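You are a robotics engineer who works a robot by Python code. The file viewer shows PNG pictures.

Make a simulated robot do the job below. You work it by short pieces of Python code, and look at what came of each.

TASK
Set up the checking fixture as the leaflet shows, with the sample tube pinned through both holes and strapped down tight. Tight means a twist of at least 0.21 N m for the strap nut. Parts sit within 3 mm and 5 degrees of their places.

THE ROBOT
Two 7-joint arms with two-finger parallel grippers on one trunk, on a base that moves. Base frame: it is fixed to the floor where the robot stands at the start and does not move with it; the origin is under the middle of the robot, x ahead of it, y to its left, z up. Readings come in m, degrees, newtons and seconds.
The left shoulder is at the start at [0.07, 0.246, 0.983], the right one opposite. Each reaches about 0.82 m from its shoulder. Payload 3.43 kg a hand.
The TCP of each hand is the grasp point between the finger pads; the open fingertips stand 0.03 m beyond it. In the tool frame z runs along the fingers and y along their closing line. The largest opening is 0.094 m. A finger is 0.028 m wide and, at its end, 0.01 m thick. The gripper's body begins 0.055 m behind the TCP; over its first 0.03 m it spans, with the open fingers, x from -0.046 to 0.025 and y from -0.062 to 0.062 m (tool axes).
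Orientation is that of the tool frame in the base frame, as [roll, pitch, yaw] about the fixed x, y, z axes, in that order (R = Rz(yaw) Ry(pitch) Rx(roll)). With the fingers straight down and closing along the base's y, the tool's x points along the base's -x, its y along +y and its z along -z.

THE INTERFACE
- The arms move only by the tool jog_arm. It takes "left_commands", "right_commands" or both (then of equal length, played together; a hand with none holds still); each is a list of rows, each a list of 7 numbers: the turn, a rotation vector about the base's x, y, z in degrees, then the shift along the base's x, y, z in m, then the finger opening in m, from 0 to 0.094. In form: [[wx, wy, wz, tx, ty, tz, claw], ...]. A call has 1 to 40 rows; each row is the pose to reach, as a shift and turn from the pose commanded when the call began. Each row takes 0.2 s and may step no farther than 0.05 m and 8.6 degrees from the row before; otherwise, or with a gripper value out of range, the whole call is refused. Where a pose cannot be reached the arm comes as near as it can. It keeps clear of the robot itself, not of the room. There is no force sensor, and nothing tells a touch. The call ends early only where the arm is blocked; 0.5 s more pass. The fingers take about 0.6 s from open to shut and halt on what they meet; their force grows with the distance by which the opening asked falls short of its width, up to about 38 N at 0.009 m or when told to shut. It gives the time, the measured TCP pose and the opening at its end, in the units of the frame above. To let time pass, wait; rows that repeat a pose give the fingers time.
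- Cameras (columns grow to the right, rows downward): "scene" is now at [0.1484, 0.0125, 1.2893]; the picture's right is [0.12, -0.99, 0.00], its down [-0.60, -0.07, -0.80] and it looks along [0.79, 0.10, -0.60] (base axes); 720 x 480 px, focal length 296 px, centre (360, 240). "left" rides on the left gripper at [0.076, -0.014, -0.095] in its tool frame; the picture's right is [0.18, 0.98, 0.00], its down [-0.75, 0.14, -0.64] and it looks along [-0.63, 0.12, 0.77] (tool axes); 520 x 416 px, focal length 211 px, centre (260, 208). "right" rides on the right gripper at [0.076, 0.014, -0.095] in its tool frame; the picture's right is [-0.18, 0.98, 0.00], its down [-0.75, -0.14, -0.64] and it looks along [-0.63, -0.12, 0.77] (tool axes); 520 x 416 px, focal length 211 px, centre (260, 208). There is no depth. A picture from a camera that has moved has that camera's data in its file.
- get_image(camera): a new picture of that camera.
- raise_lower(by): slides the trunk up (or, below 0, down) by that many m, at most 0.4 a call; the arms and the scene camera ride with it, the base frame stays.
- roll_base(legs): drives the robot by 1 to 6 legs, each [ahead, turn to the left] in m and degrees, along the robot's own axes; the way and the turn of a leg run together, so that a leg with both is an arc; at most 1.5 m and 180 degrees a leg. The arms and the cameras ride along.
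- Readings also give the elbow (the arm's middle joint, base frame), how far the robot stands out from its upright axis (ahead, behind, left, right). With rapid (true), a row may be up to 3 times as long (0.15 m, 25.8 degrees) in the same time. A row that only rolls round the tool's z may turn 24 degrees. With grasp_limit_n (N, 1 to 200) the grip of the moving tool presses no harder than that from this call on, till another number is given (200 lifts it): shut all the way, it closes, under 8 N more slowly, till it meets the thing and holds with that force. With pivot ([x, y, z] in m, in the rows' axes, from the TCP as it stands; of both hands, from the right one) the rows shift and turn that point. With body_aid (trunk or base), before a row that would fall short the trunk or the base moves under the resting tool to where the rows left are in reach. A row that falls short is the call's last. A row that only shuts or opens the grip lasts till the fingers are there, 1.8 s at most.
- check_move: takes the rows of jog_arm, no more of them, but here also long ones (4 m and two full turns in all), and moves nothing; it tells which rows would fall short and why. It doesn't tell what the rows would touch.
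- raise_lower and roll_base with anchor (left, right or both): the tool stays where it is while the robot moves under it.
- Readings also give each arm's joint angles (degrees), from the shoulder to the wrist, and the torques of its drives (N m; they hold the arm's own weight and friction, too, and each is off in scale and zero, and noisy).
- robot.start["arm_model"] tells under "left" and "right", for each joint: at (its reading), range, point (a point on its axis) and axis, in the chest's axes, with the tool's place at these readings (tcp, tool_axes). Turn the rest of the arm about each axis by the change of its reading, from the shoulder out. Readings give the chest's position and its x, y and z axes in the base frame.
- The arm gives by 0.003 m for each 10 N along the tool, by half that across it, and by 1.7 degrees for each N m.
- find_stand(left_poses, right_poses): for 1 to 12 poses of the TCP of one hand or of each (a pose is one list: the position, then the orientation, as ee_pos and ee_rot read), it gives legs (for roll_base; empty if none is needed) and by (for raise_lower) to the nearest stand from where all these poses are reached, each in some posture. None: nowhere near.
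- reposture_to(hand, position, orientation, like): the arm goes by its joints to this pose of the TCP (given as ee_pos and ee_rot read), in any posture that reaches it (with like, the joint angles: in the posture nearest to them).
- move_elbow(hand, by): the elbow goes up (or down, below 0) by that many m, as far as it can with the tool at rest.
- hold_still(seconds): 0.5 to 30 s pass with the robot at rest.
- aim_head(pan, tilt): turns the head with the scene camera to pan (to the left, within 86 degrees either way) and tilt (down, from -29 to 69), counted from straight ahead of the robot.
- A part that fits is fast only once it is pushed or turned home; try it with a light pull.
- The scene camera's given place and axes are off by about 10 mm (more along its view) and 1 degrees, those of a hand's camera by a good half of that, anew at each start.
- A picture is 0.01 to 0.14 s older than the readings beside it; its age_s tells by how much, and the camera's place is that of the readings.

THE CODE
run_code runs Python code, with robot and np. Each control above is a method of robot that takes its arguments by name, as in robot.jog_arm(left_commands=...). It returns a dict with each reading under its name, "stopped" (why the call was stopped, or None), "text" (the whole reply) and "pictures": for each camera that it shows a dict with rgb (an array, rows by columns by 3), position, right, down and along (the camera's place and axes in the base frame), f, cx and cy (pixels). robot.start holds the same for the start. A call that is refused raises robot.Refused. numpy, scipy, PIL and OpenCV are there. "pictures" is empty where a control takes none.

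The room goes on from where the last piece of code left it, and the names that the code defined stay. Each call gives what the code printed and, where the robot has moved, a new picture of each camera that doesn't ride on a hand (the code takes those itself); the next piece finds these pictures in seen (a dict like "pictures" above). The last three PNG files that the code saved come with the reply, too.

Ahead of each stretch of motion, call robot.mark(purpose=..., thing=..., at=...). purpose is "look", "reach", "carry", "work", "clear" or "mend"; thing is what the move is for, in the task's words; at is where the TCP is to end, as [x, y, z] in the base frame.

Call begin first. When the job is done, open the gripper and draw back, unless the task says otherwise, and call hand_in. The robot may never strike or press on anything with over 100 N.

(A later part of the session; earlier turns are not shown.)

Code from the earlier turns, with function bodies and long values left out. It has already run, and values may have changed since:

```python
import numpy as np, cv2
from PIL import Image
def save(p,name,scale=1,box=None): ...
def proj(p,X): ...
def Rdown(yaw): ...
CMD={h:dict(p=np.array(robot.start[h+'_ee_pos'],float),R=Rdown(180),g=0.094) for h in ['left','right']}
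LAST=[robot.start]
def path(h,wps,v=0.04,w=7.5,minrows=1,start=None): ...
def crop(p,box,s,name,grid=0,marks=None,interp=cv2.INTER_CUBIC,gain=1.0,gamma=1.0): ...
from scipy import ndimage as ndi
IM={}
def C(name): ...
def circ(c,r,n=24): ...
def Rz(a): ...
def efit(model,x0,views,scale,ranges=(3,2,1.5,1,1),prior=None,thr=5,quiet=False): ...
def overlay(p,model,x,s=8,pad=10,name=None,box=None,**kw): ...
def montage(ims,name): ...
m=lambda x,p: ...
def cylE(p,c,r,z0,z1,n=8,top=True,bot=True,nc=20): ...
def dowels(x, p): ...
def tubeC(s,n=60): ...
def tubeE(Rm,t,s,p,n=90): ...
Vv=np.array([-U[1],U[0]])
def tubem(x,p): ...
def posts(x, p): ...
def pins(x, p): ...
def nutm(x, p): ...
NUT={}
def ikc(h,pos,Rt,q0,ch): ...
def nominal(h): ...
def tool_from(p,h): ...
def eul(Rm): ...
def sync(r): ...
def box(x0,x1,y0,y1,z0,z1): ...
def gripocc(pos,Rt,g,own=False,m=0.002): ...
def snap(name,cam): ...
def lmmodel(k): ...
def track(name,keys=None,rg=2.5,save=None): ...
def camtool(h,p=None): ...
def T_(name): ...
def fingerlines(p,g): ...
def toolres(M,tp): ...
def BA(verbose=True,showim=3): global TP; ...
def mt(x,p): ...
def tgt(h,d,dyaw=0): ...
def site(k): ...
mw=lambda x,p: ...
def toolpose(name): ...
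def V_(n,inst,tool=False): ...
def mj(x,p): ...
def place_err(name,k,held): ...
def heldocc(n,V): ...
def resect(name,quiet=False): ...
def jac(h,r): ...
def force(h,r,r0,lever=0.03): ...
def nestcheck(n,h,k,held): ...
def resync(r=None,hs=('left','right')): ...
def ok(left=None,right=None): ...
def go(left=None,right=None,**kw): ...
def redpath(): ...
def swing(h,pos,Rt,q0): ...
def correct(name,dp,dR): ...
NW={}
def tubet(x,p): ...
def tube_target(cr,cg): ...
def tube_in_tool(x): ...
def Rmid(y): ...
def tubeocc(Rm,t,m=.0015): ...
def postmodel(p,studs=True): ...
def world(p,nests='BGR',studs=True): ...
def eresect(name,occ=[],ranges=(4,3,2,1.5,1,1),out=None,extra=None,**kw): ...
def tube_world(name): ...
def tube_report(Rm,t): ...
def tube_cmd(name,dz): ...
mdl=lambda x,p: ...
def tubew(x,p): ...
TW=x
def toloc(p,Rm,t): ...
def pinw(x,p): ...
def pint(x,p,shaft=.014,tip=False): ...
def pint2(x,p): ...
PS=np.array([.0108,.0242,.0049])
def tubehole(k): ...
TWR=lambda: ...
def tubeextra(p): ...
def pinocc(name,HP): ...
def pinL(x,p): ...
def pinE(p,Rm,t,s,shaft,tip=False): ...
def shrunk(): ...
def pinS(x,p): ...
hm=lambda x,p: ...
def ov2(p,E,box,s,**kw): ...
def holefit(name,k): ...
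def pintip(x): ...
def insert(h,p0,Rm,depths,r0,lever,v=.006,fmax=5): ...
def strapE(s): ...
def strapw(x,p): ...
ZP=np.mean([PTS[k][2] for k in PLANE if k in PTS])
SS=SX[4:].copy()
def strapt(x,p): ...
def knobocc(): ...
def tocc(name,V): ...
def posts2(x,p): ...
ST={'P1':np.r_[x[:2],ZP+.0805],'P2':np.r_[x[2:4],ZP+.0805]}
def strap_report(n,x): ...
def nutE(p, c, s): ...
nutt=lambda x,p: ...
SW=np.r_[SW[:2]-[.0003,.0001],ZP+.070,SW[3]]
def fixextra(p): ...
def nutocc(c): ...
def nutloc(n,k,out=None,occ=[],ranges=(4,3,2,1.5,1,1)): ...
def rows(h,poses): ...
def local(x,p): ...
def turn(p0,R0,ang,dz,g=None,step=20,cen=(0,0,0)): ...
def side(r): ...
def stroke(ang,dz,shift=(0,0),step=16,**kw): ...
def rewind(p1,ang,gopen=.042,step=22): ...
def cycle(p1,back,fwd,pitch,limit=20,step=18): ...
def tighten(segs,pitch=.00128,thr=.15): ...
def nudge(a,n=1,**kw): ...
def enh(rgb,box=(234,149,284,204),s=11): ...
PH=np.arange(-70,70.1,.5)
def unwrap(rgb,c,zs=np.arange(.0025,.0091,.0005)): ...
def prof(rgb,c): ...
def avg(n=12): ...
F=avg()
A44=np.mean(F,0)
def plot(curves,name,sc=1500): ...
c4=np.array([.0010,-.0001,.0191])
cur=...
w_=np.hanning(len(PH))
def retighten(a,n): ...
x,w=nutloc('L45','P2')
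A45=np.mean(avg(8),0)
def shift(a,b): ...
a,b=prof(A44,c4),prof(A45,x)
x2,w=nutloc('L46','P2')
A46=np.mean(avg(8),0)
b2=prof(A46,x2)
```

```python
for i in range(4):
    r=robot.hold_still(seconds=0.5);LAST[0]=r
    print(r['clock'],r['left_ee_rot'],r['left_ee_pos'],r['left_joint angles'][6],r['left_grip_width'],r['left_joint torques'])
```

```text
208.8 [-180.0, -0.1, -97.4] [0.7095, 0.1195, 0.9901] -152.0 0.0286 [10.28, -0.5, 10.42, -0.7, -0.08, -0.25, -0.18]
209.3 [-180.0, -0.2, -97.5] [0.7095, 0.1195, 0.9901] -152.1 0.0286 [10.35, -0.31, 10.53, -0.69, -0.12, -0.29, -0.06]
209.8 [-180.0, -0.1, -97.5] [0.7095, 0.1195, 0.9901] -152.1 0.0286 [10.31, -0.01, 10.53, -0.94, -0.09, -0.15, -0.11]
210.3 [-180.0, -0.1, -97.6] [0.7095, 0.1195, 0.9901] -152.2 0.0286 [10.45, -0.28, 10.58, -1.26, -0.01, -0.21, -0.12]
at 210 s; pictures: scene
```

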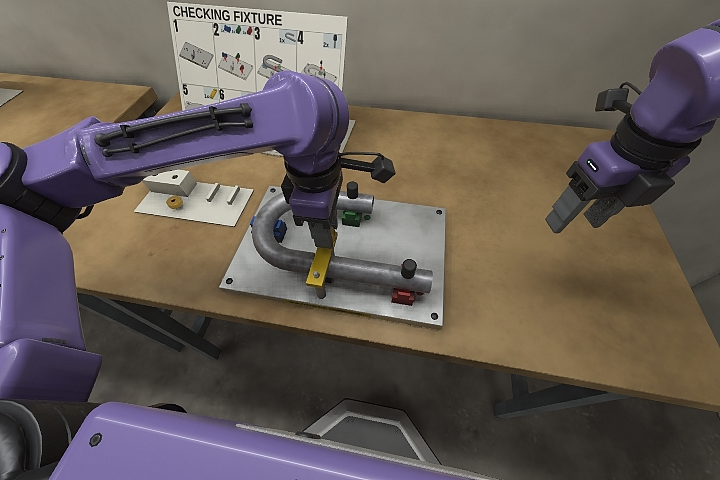

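```python
c=CMD['left'];s0_=c['p'].copy()
pl=[(s0_,c['R'],.044)]*3;pl+=path('left',[(s0_+[0,0,.03],None,None,.016)],start=pl[-1])
robot.mark(purpose='clear',thing='strap nut',at=pl[-1][0].tolist());r=go(pl,quiet=True)
snap('L47','left')
nut=NUT['n1'];hn=np.r_[nut[:2]+[-.002,0],nut[4]+.055]
wp=[((.74,.22,1.02),Rdown(-10),None),((.80,.37,1.01),Rdown(90),None),(hn+[-.012,-.02,.028],Rdown(165),None),(hn,Rdown(171),None,.016)]
robot.mark(purpose='reach',thing='second strap nut',at=[*nut[:2].tolist(),nut[4]+.02])
try: r=go(path('left',wp,w=16))
except robot.Refused as e:
    print(e);r=go(path('left',wp,w=8.3))
p=snap('L48','left');snap('S22','scene');ACTIVE={'sFL','sFR','sBL','sBR','n1'};track('S22');resect('S22');track('L48');resect('L48')
tp,tR=toolpose('L48');z0=tR.T@(np.r_[nut[:2],nut[4]]-tp);print(tp,eul(tR),z0*1e3)
x,sd=efit(nutt,z0,[T_('L48')],[.003,.003,.0007],ranges=(3,2,1.5,1,1));print(x*1e3);HN=x
montage([crop(IM['L47'],(200,90,390,215),5,None),overlay(T_('L48'),nutt,x,s=5,box=(190,90,330,230))],'a.png')
```

```text
row 1 steps farther than a row can; nothing moved
t 219.3 stopped None chest [0.2899, 0.058, 1.1059]
left [0.8572, 0.4802, 0.9346] [-179.8, 0.0, 171.1] g 0.0436 err [ 2.4  0.5 -1.2] [-0.2  0.   0.1] 
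  q [121.6, 75.6, 55.1, 85.6, -49.1, -104.7, 40.4] tq [9.48, -5.29, 11.15, -1.0, -0.05, 0.09, -0.01]
S22 sBL[-0.1, -0.1] sBR[0.1, 0.0] sFL[0.1, 0.0] sFR[0.1, 0.1]
S22 4 pts rms 0.05 [-0.1 -0.1  0.2] [-0.01  0.   -0.  ]
L48 n1[-0.5, 0.9]
L48 1 pts rms 0.01 [ 0.3 -0.5 -0.1] [0.03 0.02 0.  ]
[0.8582 0.4795 0.9344] [-179.835    -0.0428  171.0519] [ 1.3276  0.1416 53.579 ]
edges [91] med px 0.14
[ 1.6793 -0.3497 51.897 ]
at 219 s; pictures: scene, a.png
```

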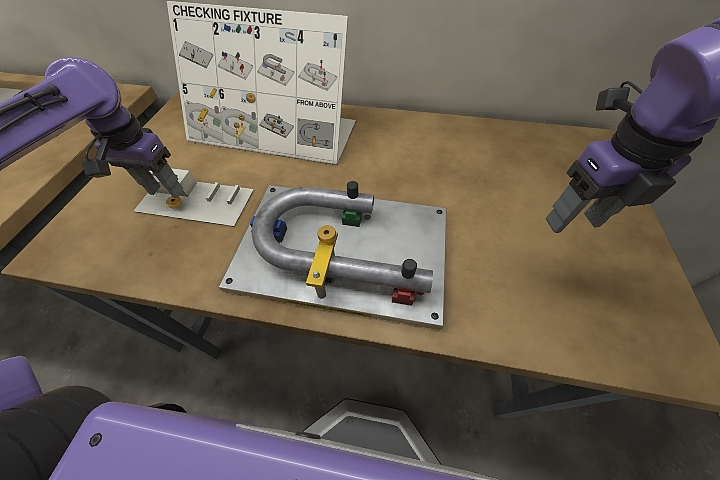

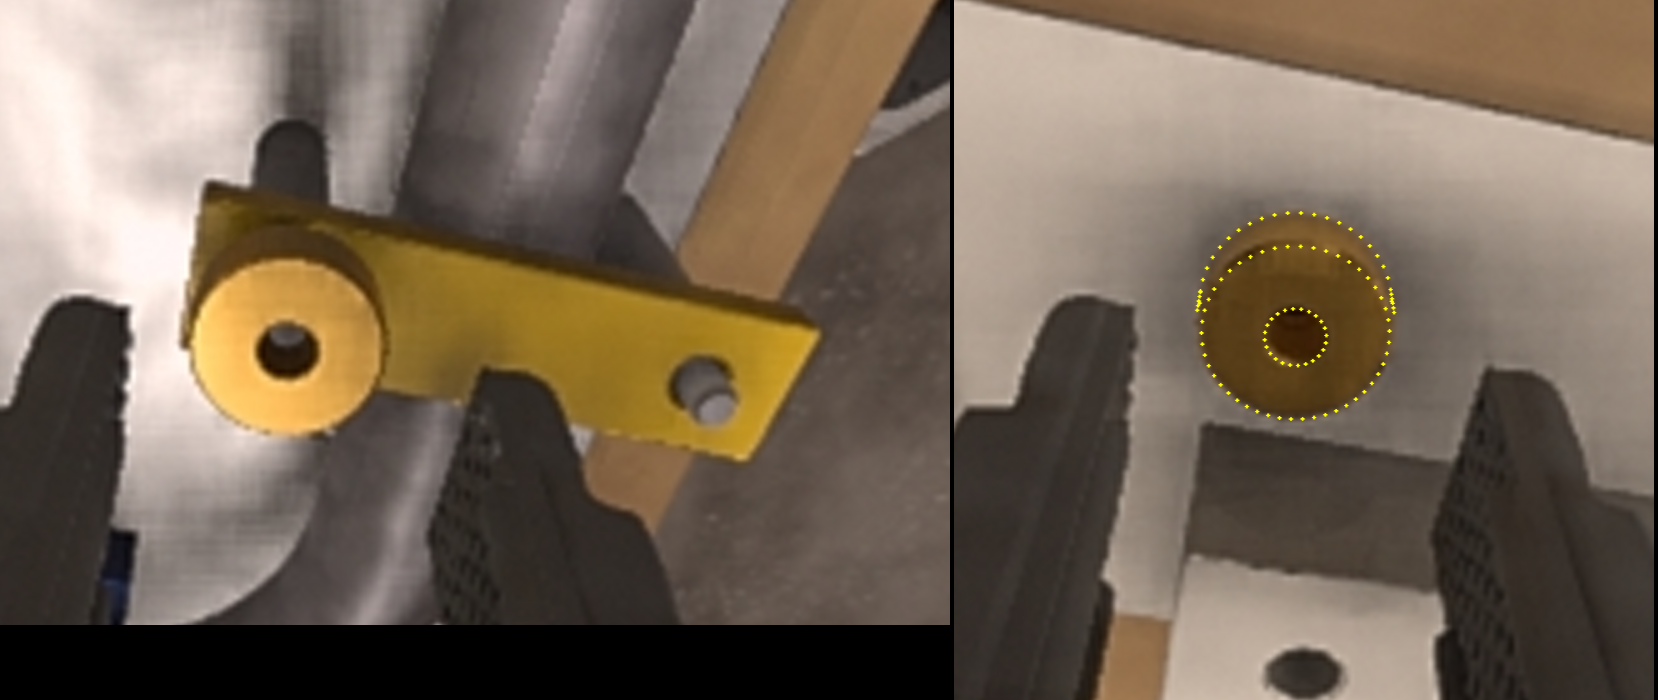

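```python
gn,Rn=tgt('left',[.001,-.0001,.0335],0)
pl=path('left',[(gn+[0,0,.013],Rn,.042,.009),(gn,None,None,.006)]);pl+=[(gn,Rn,.042),(gn,Rn,0.0),(gn,Rn,0.0)]
robot.mark(purpose='reach',thing='second strap nut',at=gn.tolist())
r=go(pl);assert .026<r['left_grip_width']<.032
hv=ST['P1']+[-.003,.001,.0475]
pl=path('left',[(gn+[-.003,0,.03],None,None,.012),(gn+[-.04,-.04,.10],Rdown(182),None,.028),((.70,.25,1.026),Rdown(225),None,.035),(hv+[.008,.025,.012],Rdown(250),None,.03),(hv,None,None,.014)])
robot.mark(purpose='carry',thing='second strap nut',at=(ST['P1']+[0,0,.035]).tolist())
r=go(pl);rfreeL=r;print([l for l in r['text'].split('\n') if 'allow' in l])
snap('L49','left');HN=np.array([0,0,.020])
NUT1=[np.vstack([circ(np.r_[ST['P2'][:2],ZP+z],.0165,12)[:,:3] for z in (.076,.091)])]
HN,w=nutloc('L49','P1','a.png',occ=NUT1)
n='L49';p=C(n);p['occ']=p['occ']+tubeocc(*TWR())+tocc(n,nutocc(HN))+NUT1
x,sd=efit(local,np.zeros(3),[p],[.002,.002,.0003],ranges=(2,1.5,1,1));print(x*1e3,sd*1e3)
overlay(p,local,x,s=8,box=(150,100,310,205),name='b.png',gamma=.8);
```

```text
t 221.3 stopped None chest [0.2896, 0.0578, 1.1059]
left [0.857, 0.4791, 0.901] [-179.8, 0.1, 171.1] g 0.0283 err [ 3.2 -0.6 -1.3] [-0.2 -0.1  0.1] 
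  q [118.6, 75.7, 53.4, 86.1, -52.4, -98.1, 37.7] tq [9.36, -5.68, 11.42, -1.02, 0.02, 0.04, 0.02]
t 225.5 stopped None chest [0.2898, 0.0574, 1.1087]
left [0.6394, 0.1304, 1.0077] [-179.9, 0.0, -109.9] g 0.0283 err [ 3.4 -0.7 -0.6] [-0.  -0.1  0.1] 
  q [149.5, 41.2, 51.6, 133.7, -29.9, -82.0, 173.1] tq [7.67, -0.78, 7.31, -3.82, -0.08, 0.06, -0.03]
["left joints allow a turn about the tool's z of: [360.0, -20.0]"]
edges [481] med px 0.20
L49 [-0.9 -0.8  2. ] [0.08 0.03 0.34] sd [0.14 0.13 0.13]
nut in hand [ 0.39 -0.13 18.96] tool [0.6391 0.13   1.0077] [ 179.82   -0.21 -110.02] | nut top - stud top: u,v,z [ 0.1  -0.54 27.87]
edges [87] med px 0.10
[-0.0352  0.3054 -0.1537] [0.0607 0.0694 0.312 ]
at 225 s; pictures: scene, a.png, b.png
```

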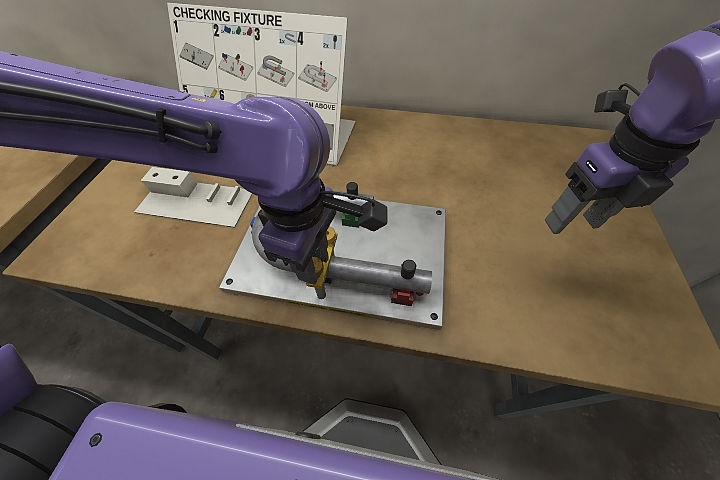

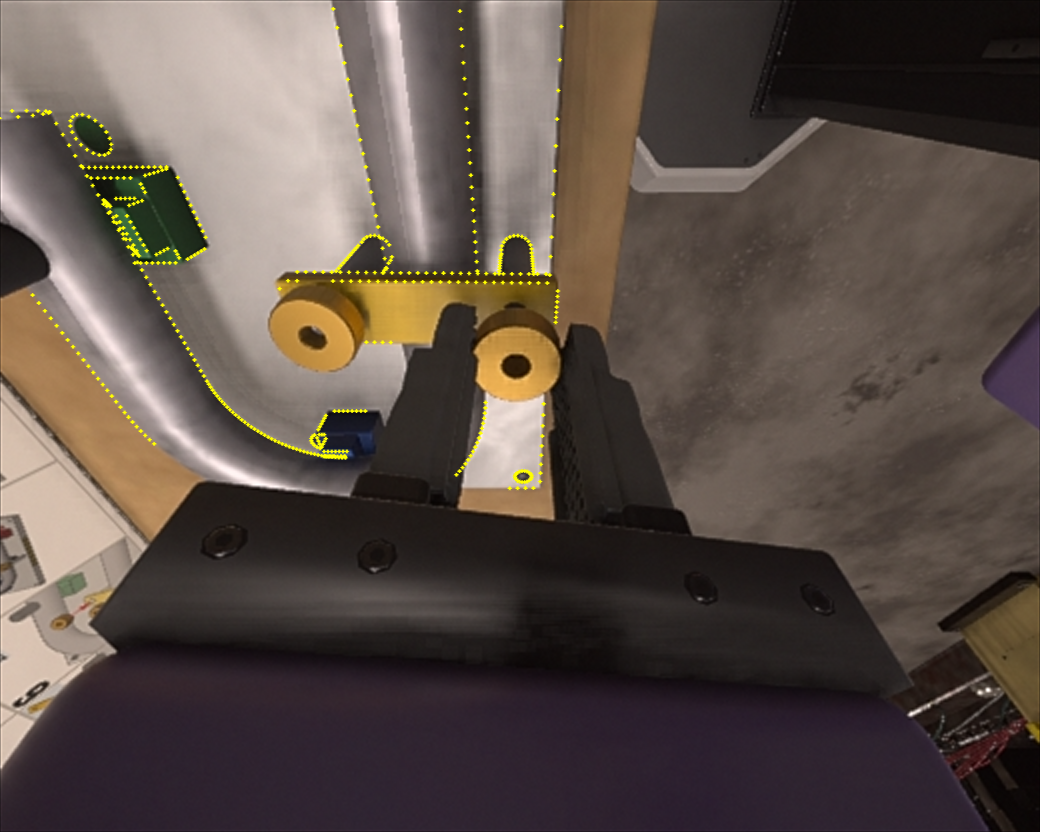

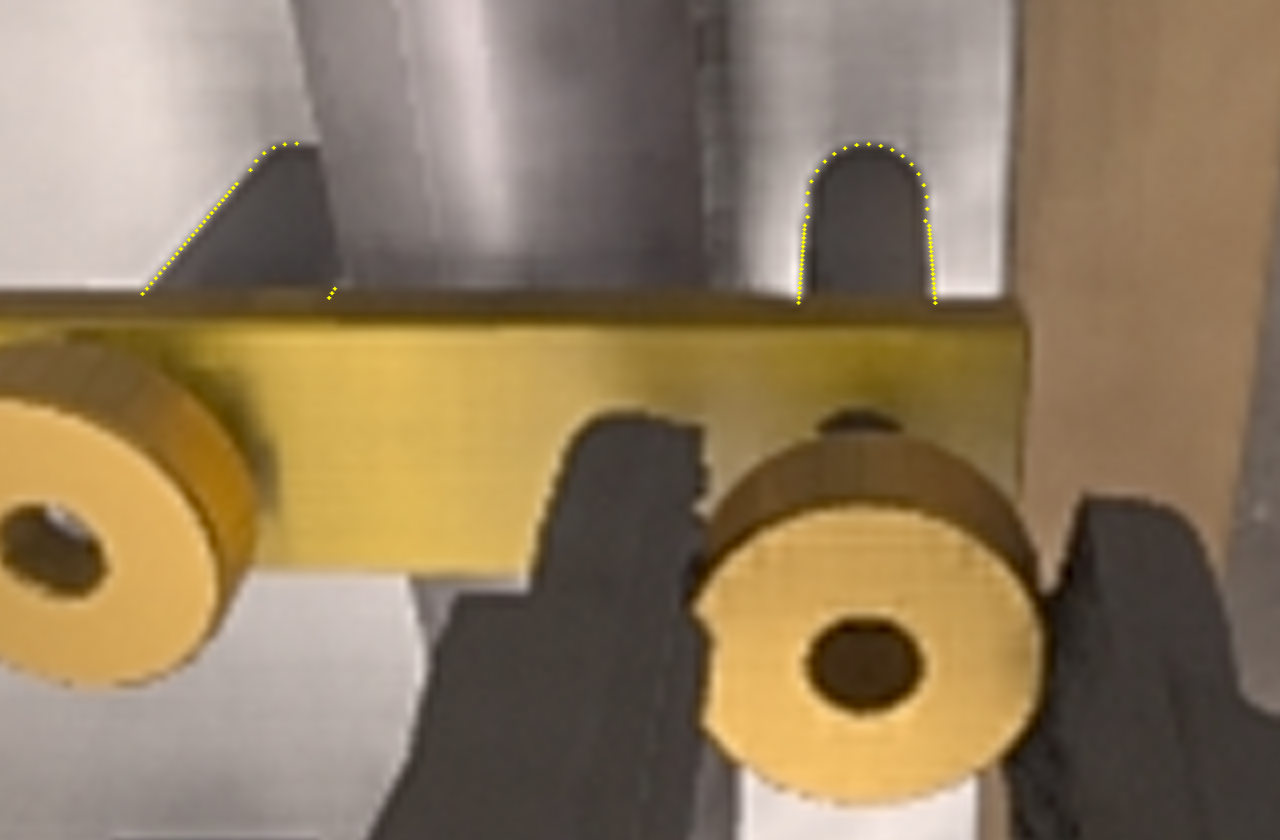

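```python
c=CMD['left'];p0=c['p']+np.r_[.00025*Vv,-.0145];Rn=Rz(-4)@c['R']
robot.mark(purpose='carry',thing='second strap nut',at=p0.tolist())
r=go(path('left',[(p0+[0,0,.005],Rn,None,.005),(p0,None,None,.0025)]));F=force('left',r,rfreeL,.03);side(r)
snap('L50','left');x,w=nutloc('L50','P1',occ=NUT1)
assert 13.5e-3<w[2]-ST['P1'][2]<16.2e-3
robot.mark(purpose='work',thing='second strap nut',at=(p0-[0,0,.0009]).tolist())
r,F=stroke(-360,-.0009,step=13)
snap('L51','left');x,w=nutloc('L51','P1',occ=NUT1);print([l for l in r['text'].split('\n') if 'allow' in l])
```

```text
t 226.5 stopped None chest [0.2885, 0.0568, 1.1087]
left [0.6393, 0.1298, 0.9964] [-179.9, -0.2, -113.8] g 0.0283 err [ 3.3 -1.5  2.6] [-0.2 -0.   0.2] 
  q [150.1, 39.9, 49.3, 134.3, -31.6, -78.6, 167.5] tq [6.03, -2.12, 4.53, -1.71, 0.39, -0.28, -0.02]
force on hand [ 2.4 -2.5  6.9] moment [ 0.01 -0.04 -0.03]
tau7 -0.02 side force [ 2.4 -2.1] J5z -0.001
edges [386] med px 0.19
L50 [0.6 1.5 0.2] [0.28 0.04 0.19] sd [0.13 0.14 0.14]
nut in hand [ 0.68 -0.22 19.06] tool [0.6391 0.13   0.9964] [ 179.96   -0.38 -114.03] | nut top - stud top: u,v,z [ 0.13 -0.94 16.51]
Traceback (most recent call last):
  File "code92", line 6, in <module>
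    assert 13.5e-3<w[2]-ST['P1'][2]<16.2e-3
           ^^^^^^^^^^^^^^^^^^^^^^^^^^^^^^^^
AssertionError
at 226 s; pictures: scene
```

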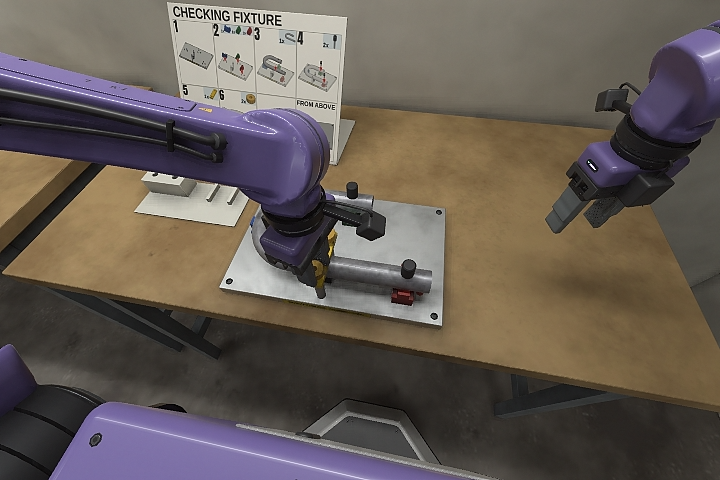

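```python
robot.mark(purpose='work',thing='second strap nut',at=(CMD['left']['p']-[0,0,.0006]).tolist())
r,F=stroke(-360,-.0004,(.0003,-.00035),step=13)
snap('L51','left');x,w=nutloc('L51','P1',occ=NUT1);print([l for l in r['text'].split('\n') if 'allow' in l])
montage([crop(IM[n],(225,130,295,210),9,None,10,gamma=.8) for n in ('L50','L51')],'a.png')
```

```text
t 232.5 stopped None chest [0.2886, 0.0568, 1.1086]
left [0.6382, 0.1303, 0.9956] [-179.8, -0.1, -113.9] g 0.0283 err [ 1.9 -0.7  2.2] [-0.2 -0.1  0.1] 
  q [77.5, 47.0, 117.4, 134.5, -29.8, -139.7, -144.8] tq [7.47, 0.4, 6.85, -0.4, 0.13, -0.27, -0.03]
tau7 -0.03 side force [ 0.3 -3.4] J5z -0.001
edges [377] med px 0.19
L51 [-0.7  0.2  0.5] [0.11 0.05 0.14] sd [0.13 0.14 0.15]
nut in hand [ 0.05 -0.18 20.01] tool [0.6391 0.13   0.995 ] [-179.94   -0.26 -114.03] | nut top - stud top: u,v,z [ 0.28 -0.25 14.11]
["left joints allow a turn about the tool's z of: [40.0, -360.0]"]
at 233 s; pictures: scene, a.png
```

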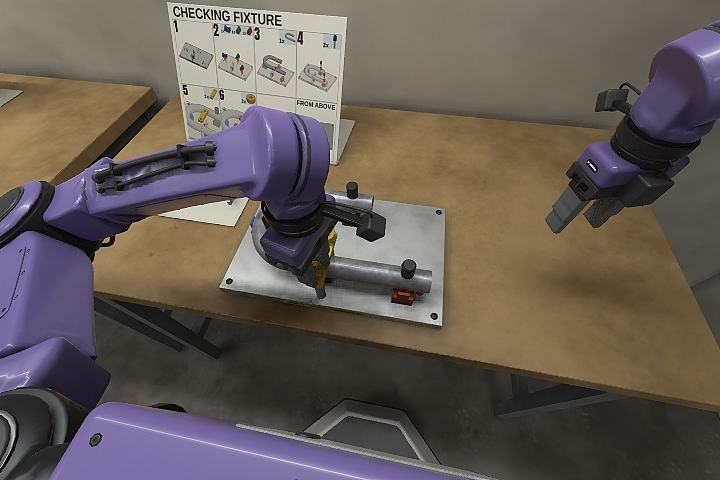

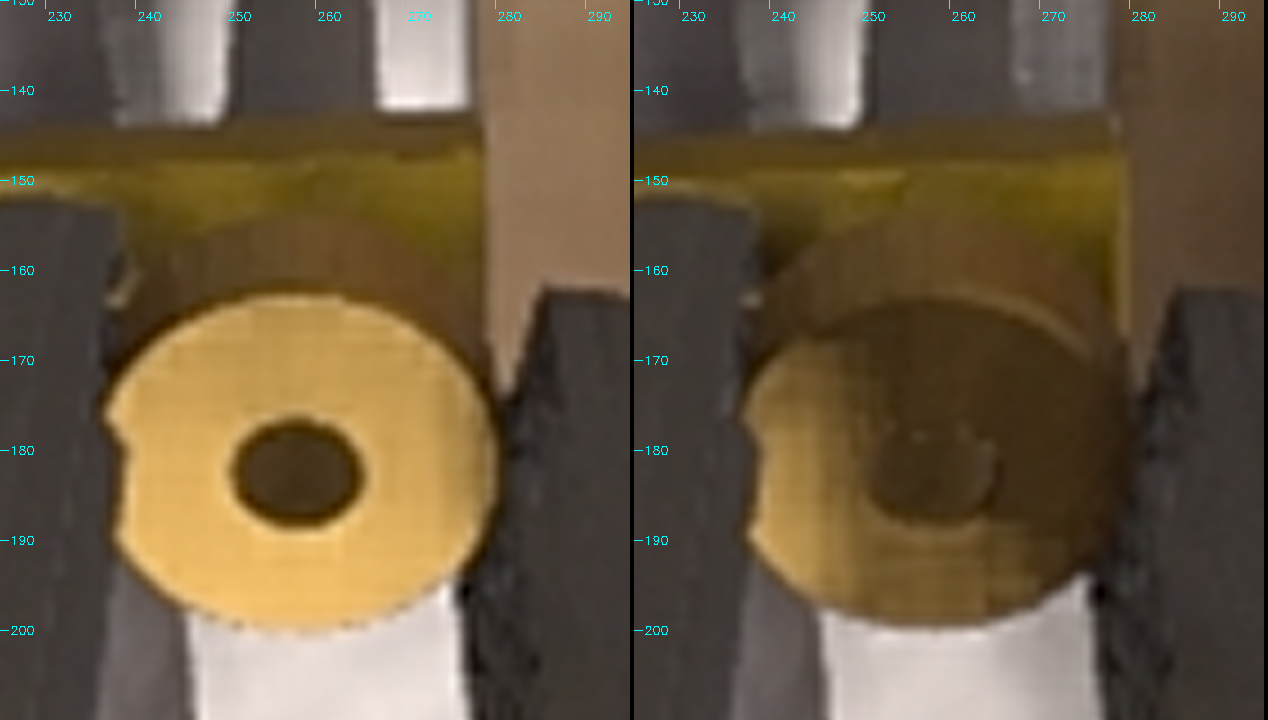

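```python
print(r['left_elbow'])
for i in range(3):
    pN=CMD['left']['p']+([0,-.0003,.0016] if i==0 else [0,0,-.00005])
    robot.mark(purpose='work',thing='second strap nut',at=(pN-[0,0,.00125]).tolist())
    r,F=cycle(pN,360,360,.00125,limit=200)
    n='L5%d'%(i+2);snap(n,'left');x,w=nutloc(n,'P1',occ=NUT1);print(r['left_elbow'])
    if abs(r['left_joint torques'][6])>.15 or r['stopped']: break
```

```text
[0.638, 0.4473, 1.0775]
regrip g 0.0283 q [152.1, 38.2, 47.4, 134.3, -30.7, -76.6, 165.9] tau7 0.01 side force [ 0.5 -0.9] J5z -0.001
t 242.6 stopped None chest [0.2891, 0.0574, 1.1063]
left [0.6386, 0.1313, 0.9943] [-179.9, 0.0, -114.0] g 0.0283 err [2.3 0.6 0.5] [-0.  -0.1 -0. ] 
  q [77.4, 47.0, 117.2, 134.4, -29.9, -139.6, -144.9] tq [10.16, 0.31, 9.85, -0.53, -0.13, -0.2, -0.02]
tau7 -0.02 side force [-0.6 -1.3] J5z -0.000
edges [372] med px 0.19
L52 [-1.   1.8  0.8] [0.19 0.03 0.23] sd [0.13 0.15 0.14]
nut in hand [ 0.63 -0.15 19.13] tool [0.6394 0.1305 0.9928] [ 179.92   -0.3  -114.02] | nut top - stud top: u,v,z [ 0.27 -0.26 12.88]
[0.6397, 0.4502, 1.0707]
regrip g 0.0285 q [151.2, 38.7, 48.2, 134.3, -31.2, -77.2, 166.6] tau7 -0.02 side force [ 0.3 -0.4] J5z -0.001
t 252.4 stopped None chest [0.2895, 0.0568, 1.1068]
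left [0.6388, 0.1299, 0.9929] [-179.8, 0.1, -114.2] g 0.0285 err [ 2.5 -0.8  0.4] [ 0.  -0.2 -0.2] 
  q [77.0, 46.9, 117.4, 134.5, -30.0, -139.9, -144.8] tq [8.73, 0.91, 8.84, -0.34, -0.03, -0.61, -0.04]
tau7 -0.04 side force [-0.6 -5.1] J5z -0.000
edges [377] med px 0.18
L53 [-1.6  1.   1. ] [0.17 0.05 0.11] sd [0.13 0.14 0.14]
nut in hand [ 0.06 -0.16 19.82] tool [0.6391 0.1298 0.9924] [ 179.98   -0.18 -114.19] | nut top - stud top: u,v,z [ 0.27 -0.39 11.69]
[0.6373, 0.4487, 1.0755]
regrip g 0.0285 q [151.4, 38.4, 47.6, 134.4, -31.2, -76.5, 166.1] tau7 -0.06 side force [ 0.4 -0.7] J5z 0.000
t 262.2 stopped None chest [0.2894, 0.0579, 1.1004]
left [0.6392, 0.1307, 0.9915] [180.0, 0.1, -113.9] g 0.0285 err [2.9 0.  0.3] [ 0.1 -0.   0.1] 
  q [79.3, 47.1, 116.2, 134.1, -29.4, -138.7, -145.5] tq [8.82, 0.14, 9.38, -0.96, 0.0, -0.23, -0.03]
tau7 -0.03 side force [-0.1 -2.3] J5z -0.000
edges [369] med px 0.19
L54 [-1.5  1.3  0.6] [0.21 0.16 0.18] sd [0.14 0.14 0.15]
nut in hand [ 0.05 -0.14 20.19] tool [0.6393 0.13   0.9912] [ 179.83   -0.16 -114.06] | nut top - stud top: u,v,z [ 0.36 -0.12 10.12]
[0.6393, 0.4489, 1.0734]
at 262 s; pictures: scene
```

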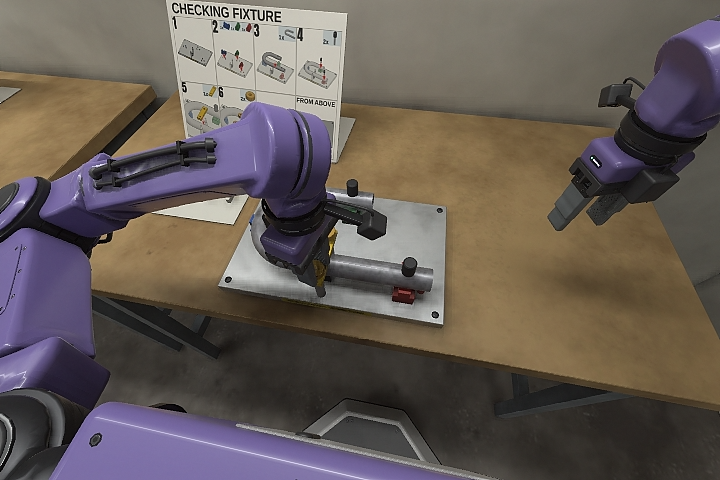

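```python
pN=CMD['left']['p']+[0,-.0001,-.0001]
robot.mark(purpose='work',thing='second strap nut',at=(pN-[0,0,.00125]).tolist())
r=go(rewind(pN,360),quiet=True,grasp_limit_n=200);side(r)
r,tot,tight=tighten([270,45,45],thr=.13)
snap('L55','left');x,w=nutloc('L55','P1',occ=NUT1);print(tight,tot,r['left_joint angles'])
```

```text
tau7 0.00 side force [ 0.2 -0.2] J5z -0.000
270 yaw lag -0.0 z err -0.2 g 0.0285 None tau7 -0.04 side force [-0.6 -0.6] J5z -0.000
315 yaw lag -0.2 z err -0.3 g 0.0285 None tau7 -0.05 side force [-0.1  0.6] J5z 0.000
360 yaw lag 0.1 z err -0.2 g 0.0285 None tau7 -0.12 side force [ 1.5 -1.3] J5z 0.000
edges [370] med px 0.18
L55 [-0.1  0.3  0.8] [0.22 0.18 0.17] sd [0.13 0.14 0.15]
nut in hand [ 0.55 -0.1  19.44] tool [0.6394 0.1305 0.9893] [ 179.87   -0.3  -113.97] | nut top - stud top: u,v,z [ 0.24 -0.19  8.97]
False 360 [80.8, 47.5, 115.6, 133.9, -28.9, -137.8, -146.1]
at 274 s; pictures: scene
```

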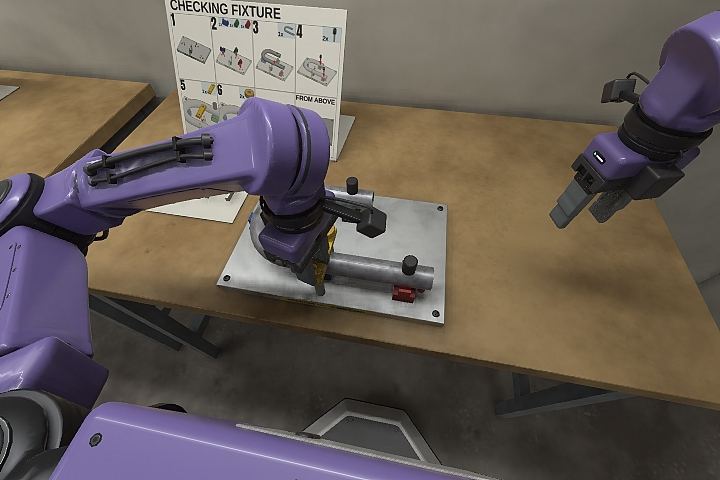

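```python
A55=np.mean(avg(8),0);x55=x.copy()
c=CMD['left'];p1=c['p'].copy();pl=rewind(p1,100,gopen=.04);pl.append(pl[-1])
pl+=turn(p1,pl[-1][1],-80,-.0002,g=0.0,step=10);pl+=turn(pl[-1][0],pl[-1][1],-20,0,g=0.0,step=3.4)
robot.mark(purpose='work',thing='second strap nut',at=pl[-1][0].tolist())
r=go(pl,grasp_limit_n=200);side(r)
snap('L56','left');x56,w=nutloc('L56','P1',occ=NUT1);A56=np.mean(avg(8),0)
a,b=prof(A55,x55),prof(A56,x56);shift(a,b);plot([('before',a),('after',b)],'a.png',900)
```

```text
t 280.3 stopped None chest [0.2886, 0.0578, 1.0938]
left [0.6396, 0.1316, 0.9896] [-180.0, 0.0, -113.5] g 0.0284 err [ 3.3  1.  -0. ] [-0.  -0.   0.5] 
  q [81.8, 47.5, 115.0, 133.7, -28.8, -137.2, -146.2] tq [8.97, -0.24, 9.51, -0.64, -0.04, -0.43, -0.21]
tau7 -0.21 side force [-0.5 -3.5] J5z 0.000
edges [370] med px 0.20
L56 [-1.   0.5  1.1] [0.3  0.09 0.03] sd [0.13 0.14 0.16]
nut in hand [ 0.19 -0.09 19.59] tool [0.6393 0.1302 0.9893] [ 179.91   -0.32 -113.54] | nut top - stud top: u,v,z [ 0.25 -0.17  8.87]
pattern shift 3.75 deg, corr 0.73, corr at 0 -0.24
at 280 s; pictures: scene, a.png
```

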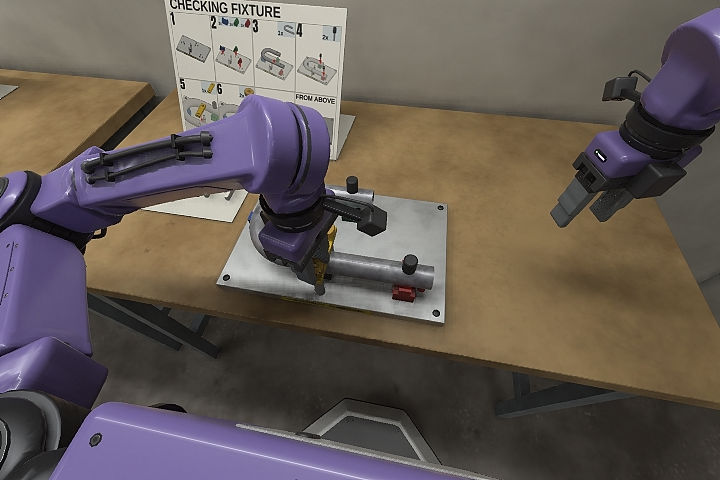

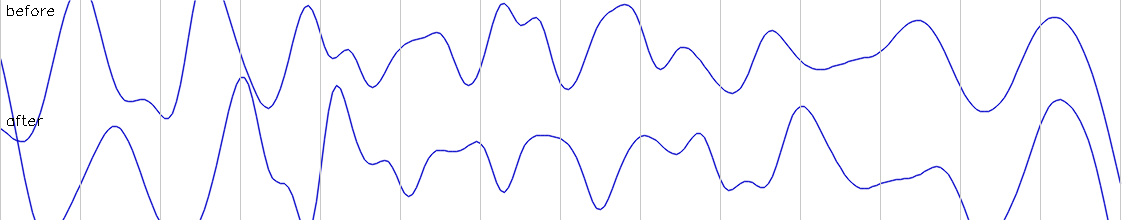

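```python
robot.mark(purpose='work',thing='second strap nut',at=CMD['left']['p'].tolist())
r=retighten(19,8)
snap('L57','left');x57,w=nutloc('L57','P1',occ=NUT1);A57=np.mean(avg(8),0)
b2=prof(A57,x57);shift(b,b2);plot([('before',b),('after',b2)],'a.png',900)
```

```text
284.8 [-180.0, 0.0, -113.5] -114.0 0.0284 None tau7 -0.22 side force [ 1.5 -2.2] J5z -0.000
edges [354] med px 0.15
L57 [-1.   0.5  1.3] [0.29 0.09 0.07] sd [0.13 0.15 0.15]
nut in hand [ 0.33 -0.15 18.77] tool [0.6392 0.1302 0.9888] [ 179.91   -0.29 -113.55] | nut top - stud top: u,v,z [ 0.25 -0.31  9.14]
pattern shift 0.50 deg, corr 0.87, corr at 0 0.84
at 285 s; pictures: scene, a.png
```

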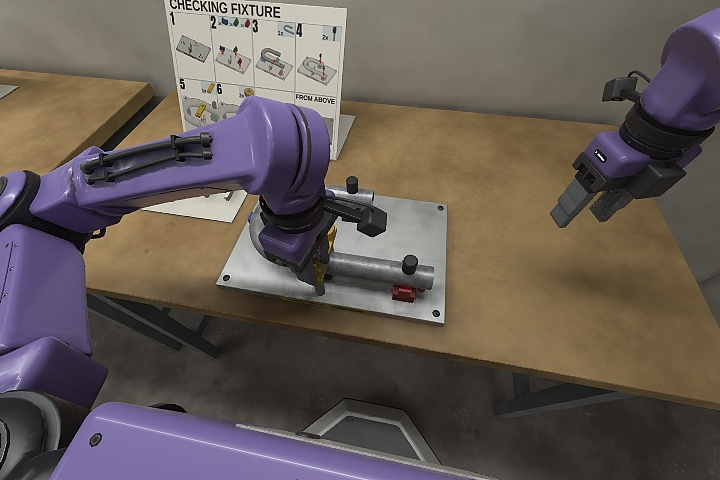

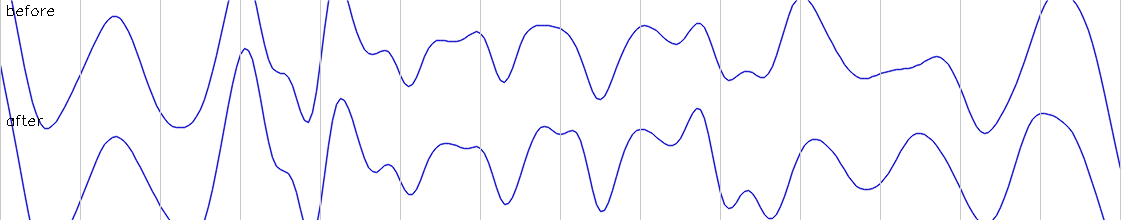

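```python
c=CMD['left'];s0_=c['p'].copy()
pl=[(s0_,c['R'],.046)]*3
pl+=path('left',[(s0_+[0,0,.035],None,None,.018),((.66,.2,1.075),Rdown(-100),.07,.03),((.72,.42,1.09),Rdown(-70),.094,.04)],start=pl[-1])
robot.mark(purpose='clear',thing='checking fixture',at=pl[-1][0].tolist());r=go(pl)
snap('S23','scene');track('S23',['sFL','sFR','sBL','sBR']);resect('S23');A=np.mean([robot.get_image(camera='scene')['pictures']['scene']['rgb'].astype(float) for i in range(4)],0)
p=C('S23');p['occ']=[];p['rgb']=A;p.pop('f32',None)
NUTS=[np.vstack([circ(np.r_[ST[k][:2],ZP+z],.0165,12)[:,:3] for z in (.076,.091)]) for k in ST]
SV=strapw(np.r_[SW,SS],p)[1]
p['occ']=knobocc()+NUTS+SV
x,sd=efit(tubew,TW,[p],[.003,.003,1,.00005],ranges=(2,1.5,1,1));tube_report(Rz(x[2]),np.r_[x[:2],x[3]])
p['occ']=knobocc()+NUTS+SV+tubeocc(*TWR())
for k in 'BGR':
    x,sd=efit(mw,NW[k],[p],[.002,.002,.00002,2],ranges=(2,1.5,1,1));print(k,np.round((x[:3]-site(k)[0])*1e3,1),round(x[3]-site(k)[1],2))
p['occ']=NUTS
x,sd=efit(lambda x,p:strapw(np.r_[x,SS],p),SW,[p],[.002,.002,.00005,1],ranges=(2,1.5,1,1));print('strap',(x[:2]-(ST['P1']+ST['P2'])[:2]/2)*1e3,x[3])
p['occ']=[]
for k in 'RG':
    h=tubehole(k);x,sd=efit(lambda x,p:pinE(p,np.eye(3),np.r_[h[:2]+x[:2],h[2]+x[2]],PS,.0001),[0,0,.027],[p],[.0003,.0003,.003],ranges=(2,1.5,1,1));print('pin',k,x*1e3)
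crop(p,(205,165,465,340),6,'a.png');save(robot.get_image(camera='right')['pictures']['right'],'b.png',2)
```

```text
t 288.9 stopped None chest [0.2894, 0.0582, 1.0966]
left [0.722, 0.4208, 1.0896] [-180.0, -0.2, -70.2] g 0.0941 err [ 2.   0.8 -0.4] [-0.2 -0.1 -0.2] 
  q [114.6, 89.0, 96.8, 113.2, -1.1, -164.7, -138.6] tq [5.78, -3.84, 9.26, -0.88, -0.05, 0.06, 0.01]
S23 sBL[-0.1, -0.1] sBR[-0.1, -0.0] sFL[-0.0, 0.0] sFR[0.0, 0.1]
S23 4 pts rms 0.04 [-0.1 -0.1  0.2] [-0.01  0.01 -0.01]
edges [361] med px 0.10
R u,v,z mm [ 0.46 -0.16 -0.13] | G u,v,z mm [ 0.36 -0.08 -0.13] | B u,v,z mm [ 0.4   0.05 -0.13] | 
edges [72] med px 0.10
B [-0.2 -0.  -0.1] -0.0
edges [73] med px 0.11
G [-0.2 -0.4 -0.2] -0.03
edges [80] med px 0.12
R [-0.2 -0.4 -0.2] -0.75
edges [71] med px 0.16
strap [ 0.9235 -0.5339] -9.61138716949872
edges [65] med px 0.10
pin R [-0.1533 -0.9557 24.9147]
edges [71] med px 0.20
pin G [-0.0025 -0.6986 27.1901]
at 289 s; pictures: scene, a.png, b.png
```

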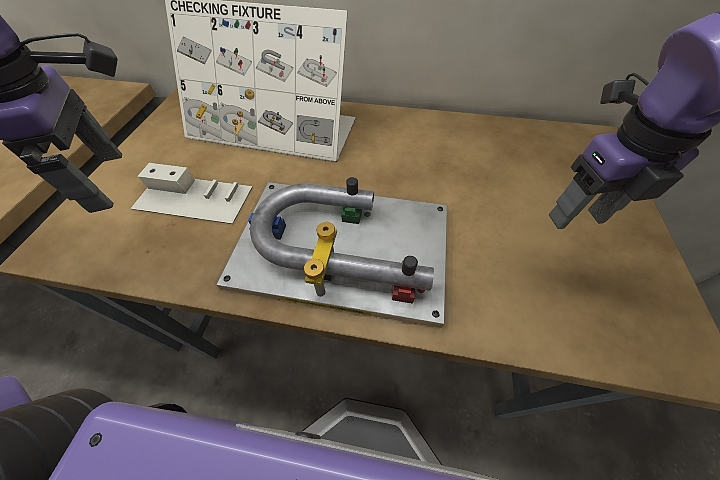

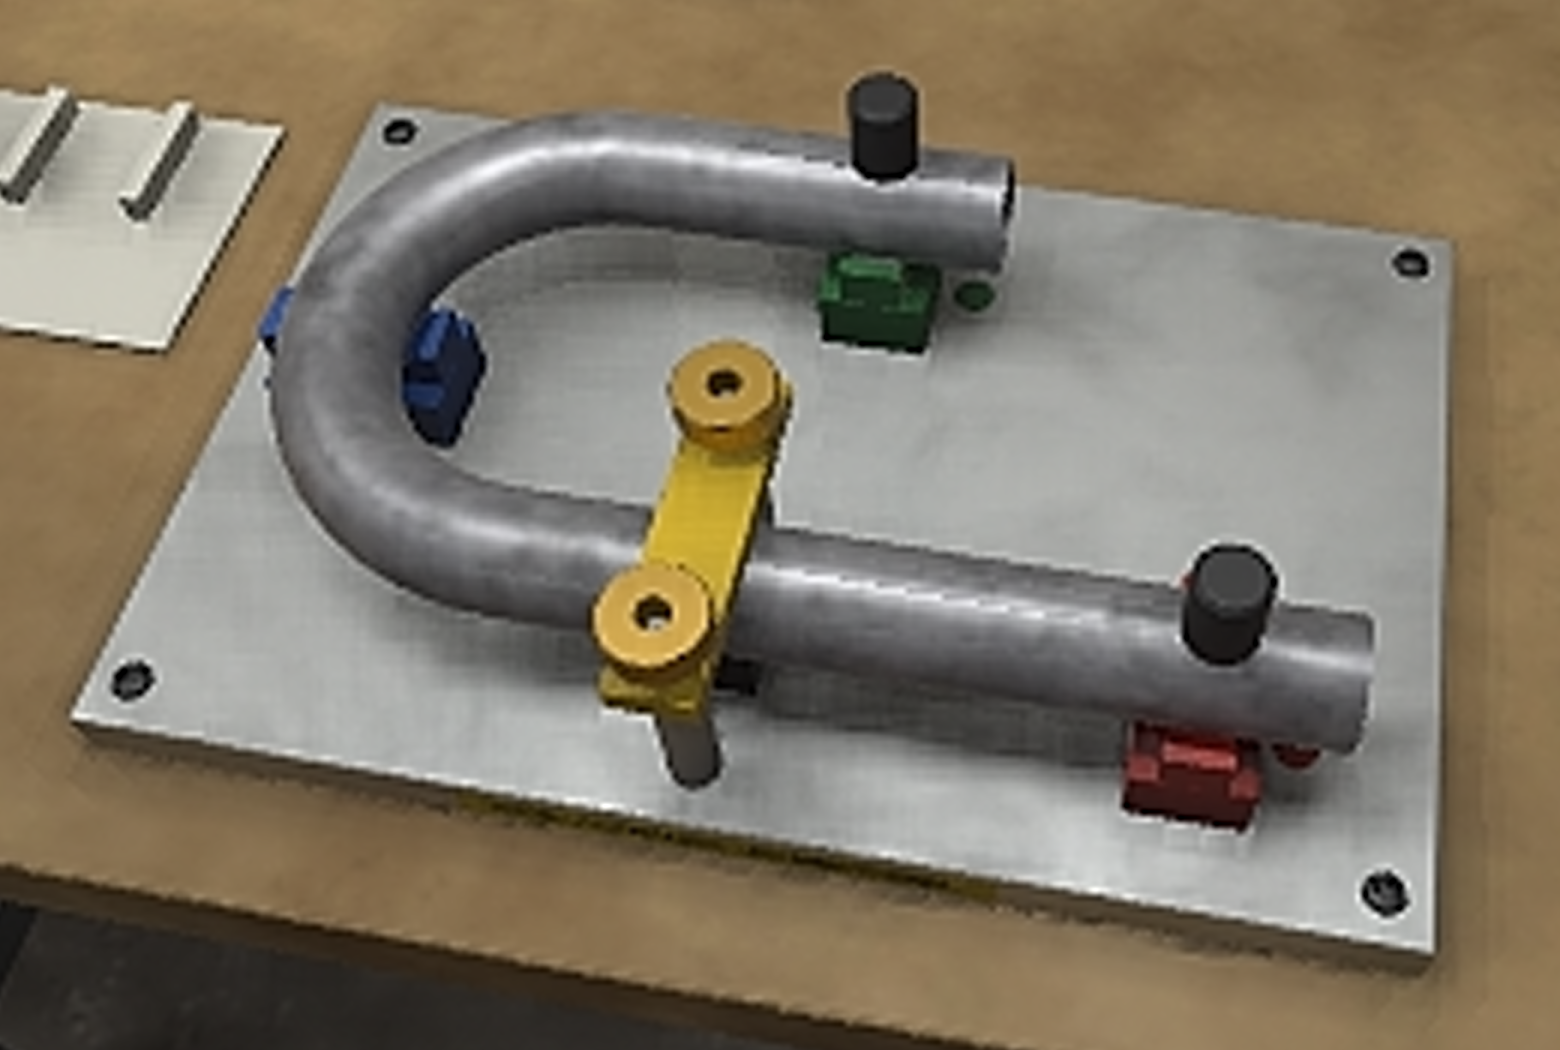

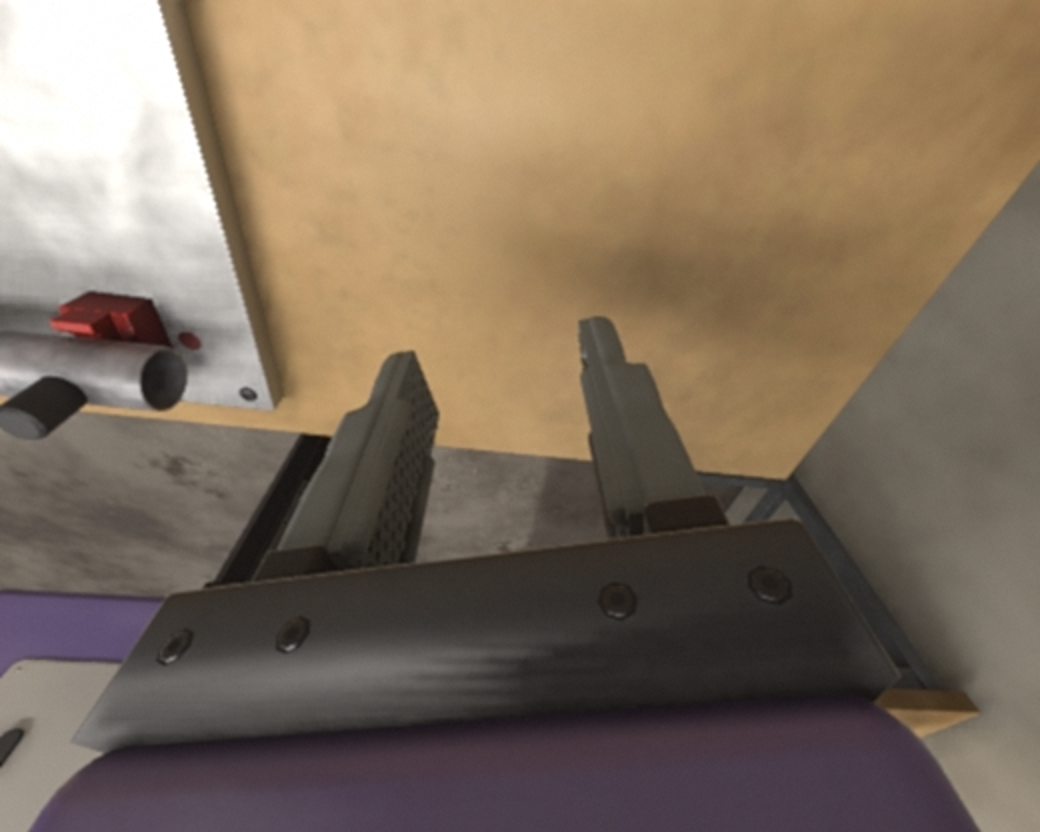

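```python
snap('R30','right');track('R30',['sFR']);resect('R30',True)
o=[]
for k,ns in [('G',['L34','L36','L43','S23']),('R',['L29','R30','S23'])]:
    h=tubehole(k);vs=[C(n) for n in ns]
    for v in vs: v['occ']=[]
    mdl=lambda x,p:pinE(p,np.eye(3),np.r_[h[:2]+x[:2],h[2]+x[2]],[.0108,.0245,.004],.0001)
    x,sd=efit(mdl,[0,0,.0265],vs,[.001,.001,.003],ranges=(2,1.5,1,1));print(k,x*1e3)
    o+=[overlay(vs[0],mdl,x,s=6,gamma=.7),overlay(vs[1],mdl,x,s=6,gamma=.7)]
montage(o,'a.png')
```

```text
R30 sFR[-0.8, -0.6]
edges [61, 64, 56, 71] med px 0.22
G [ 1.2879 -0.5829 25.5075]
edges [61, 51, 66] med px 0.20
R [-0.7136 -0.688  26.2734]
at 289 s; pictures: a.png
```

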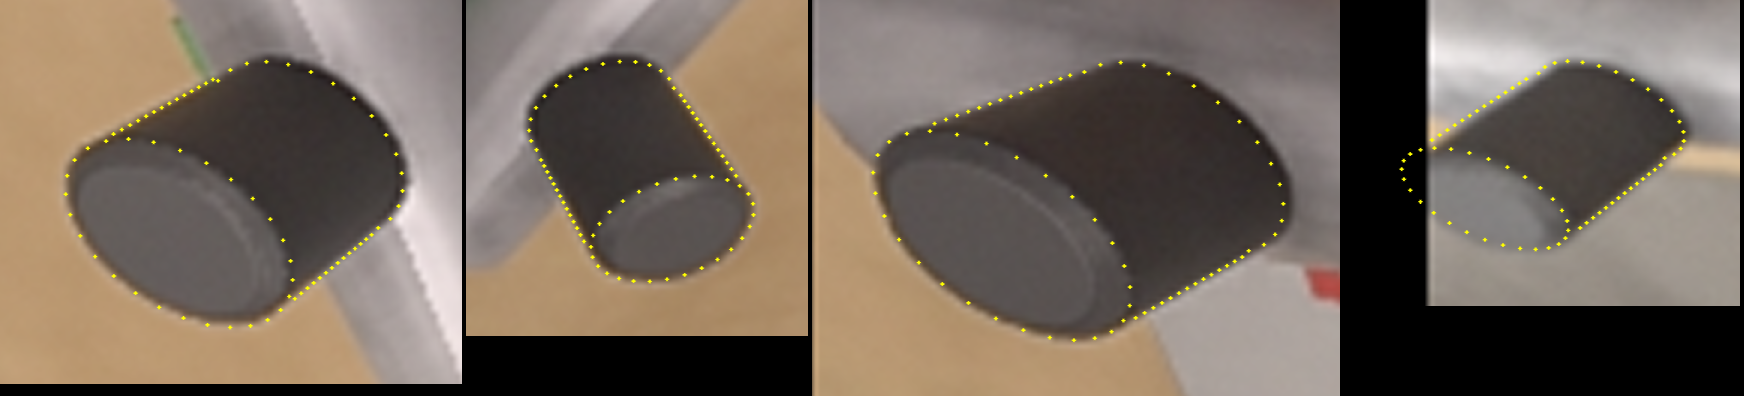

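Request:
hand_in()

```text
Handed in.
```

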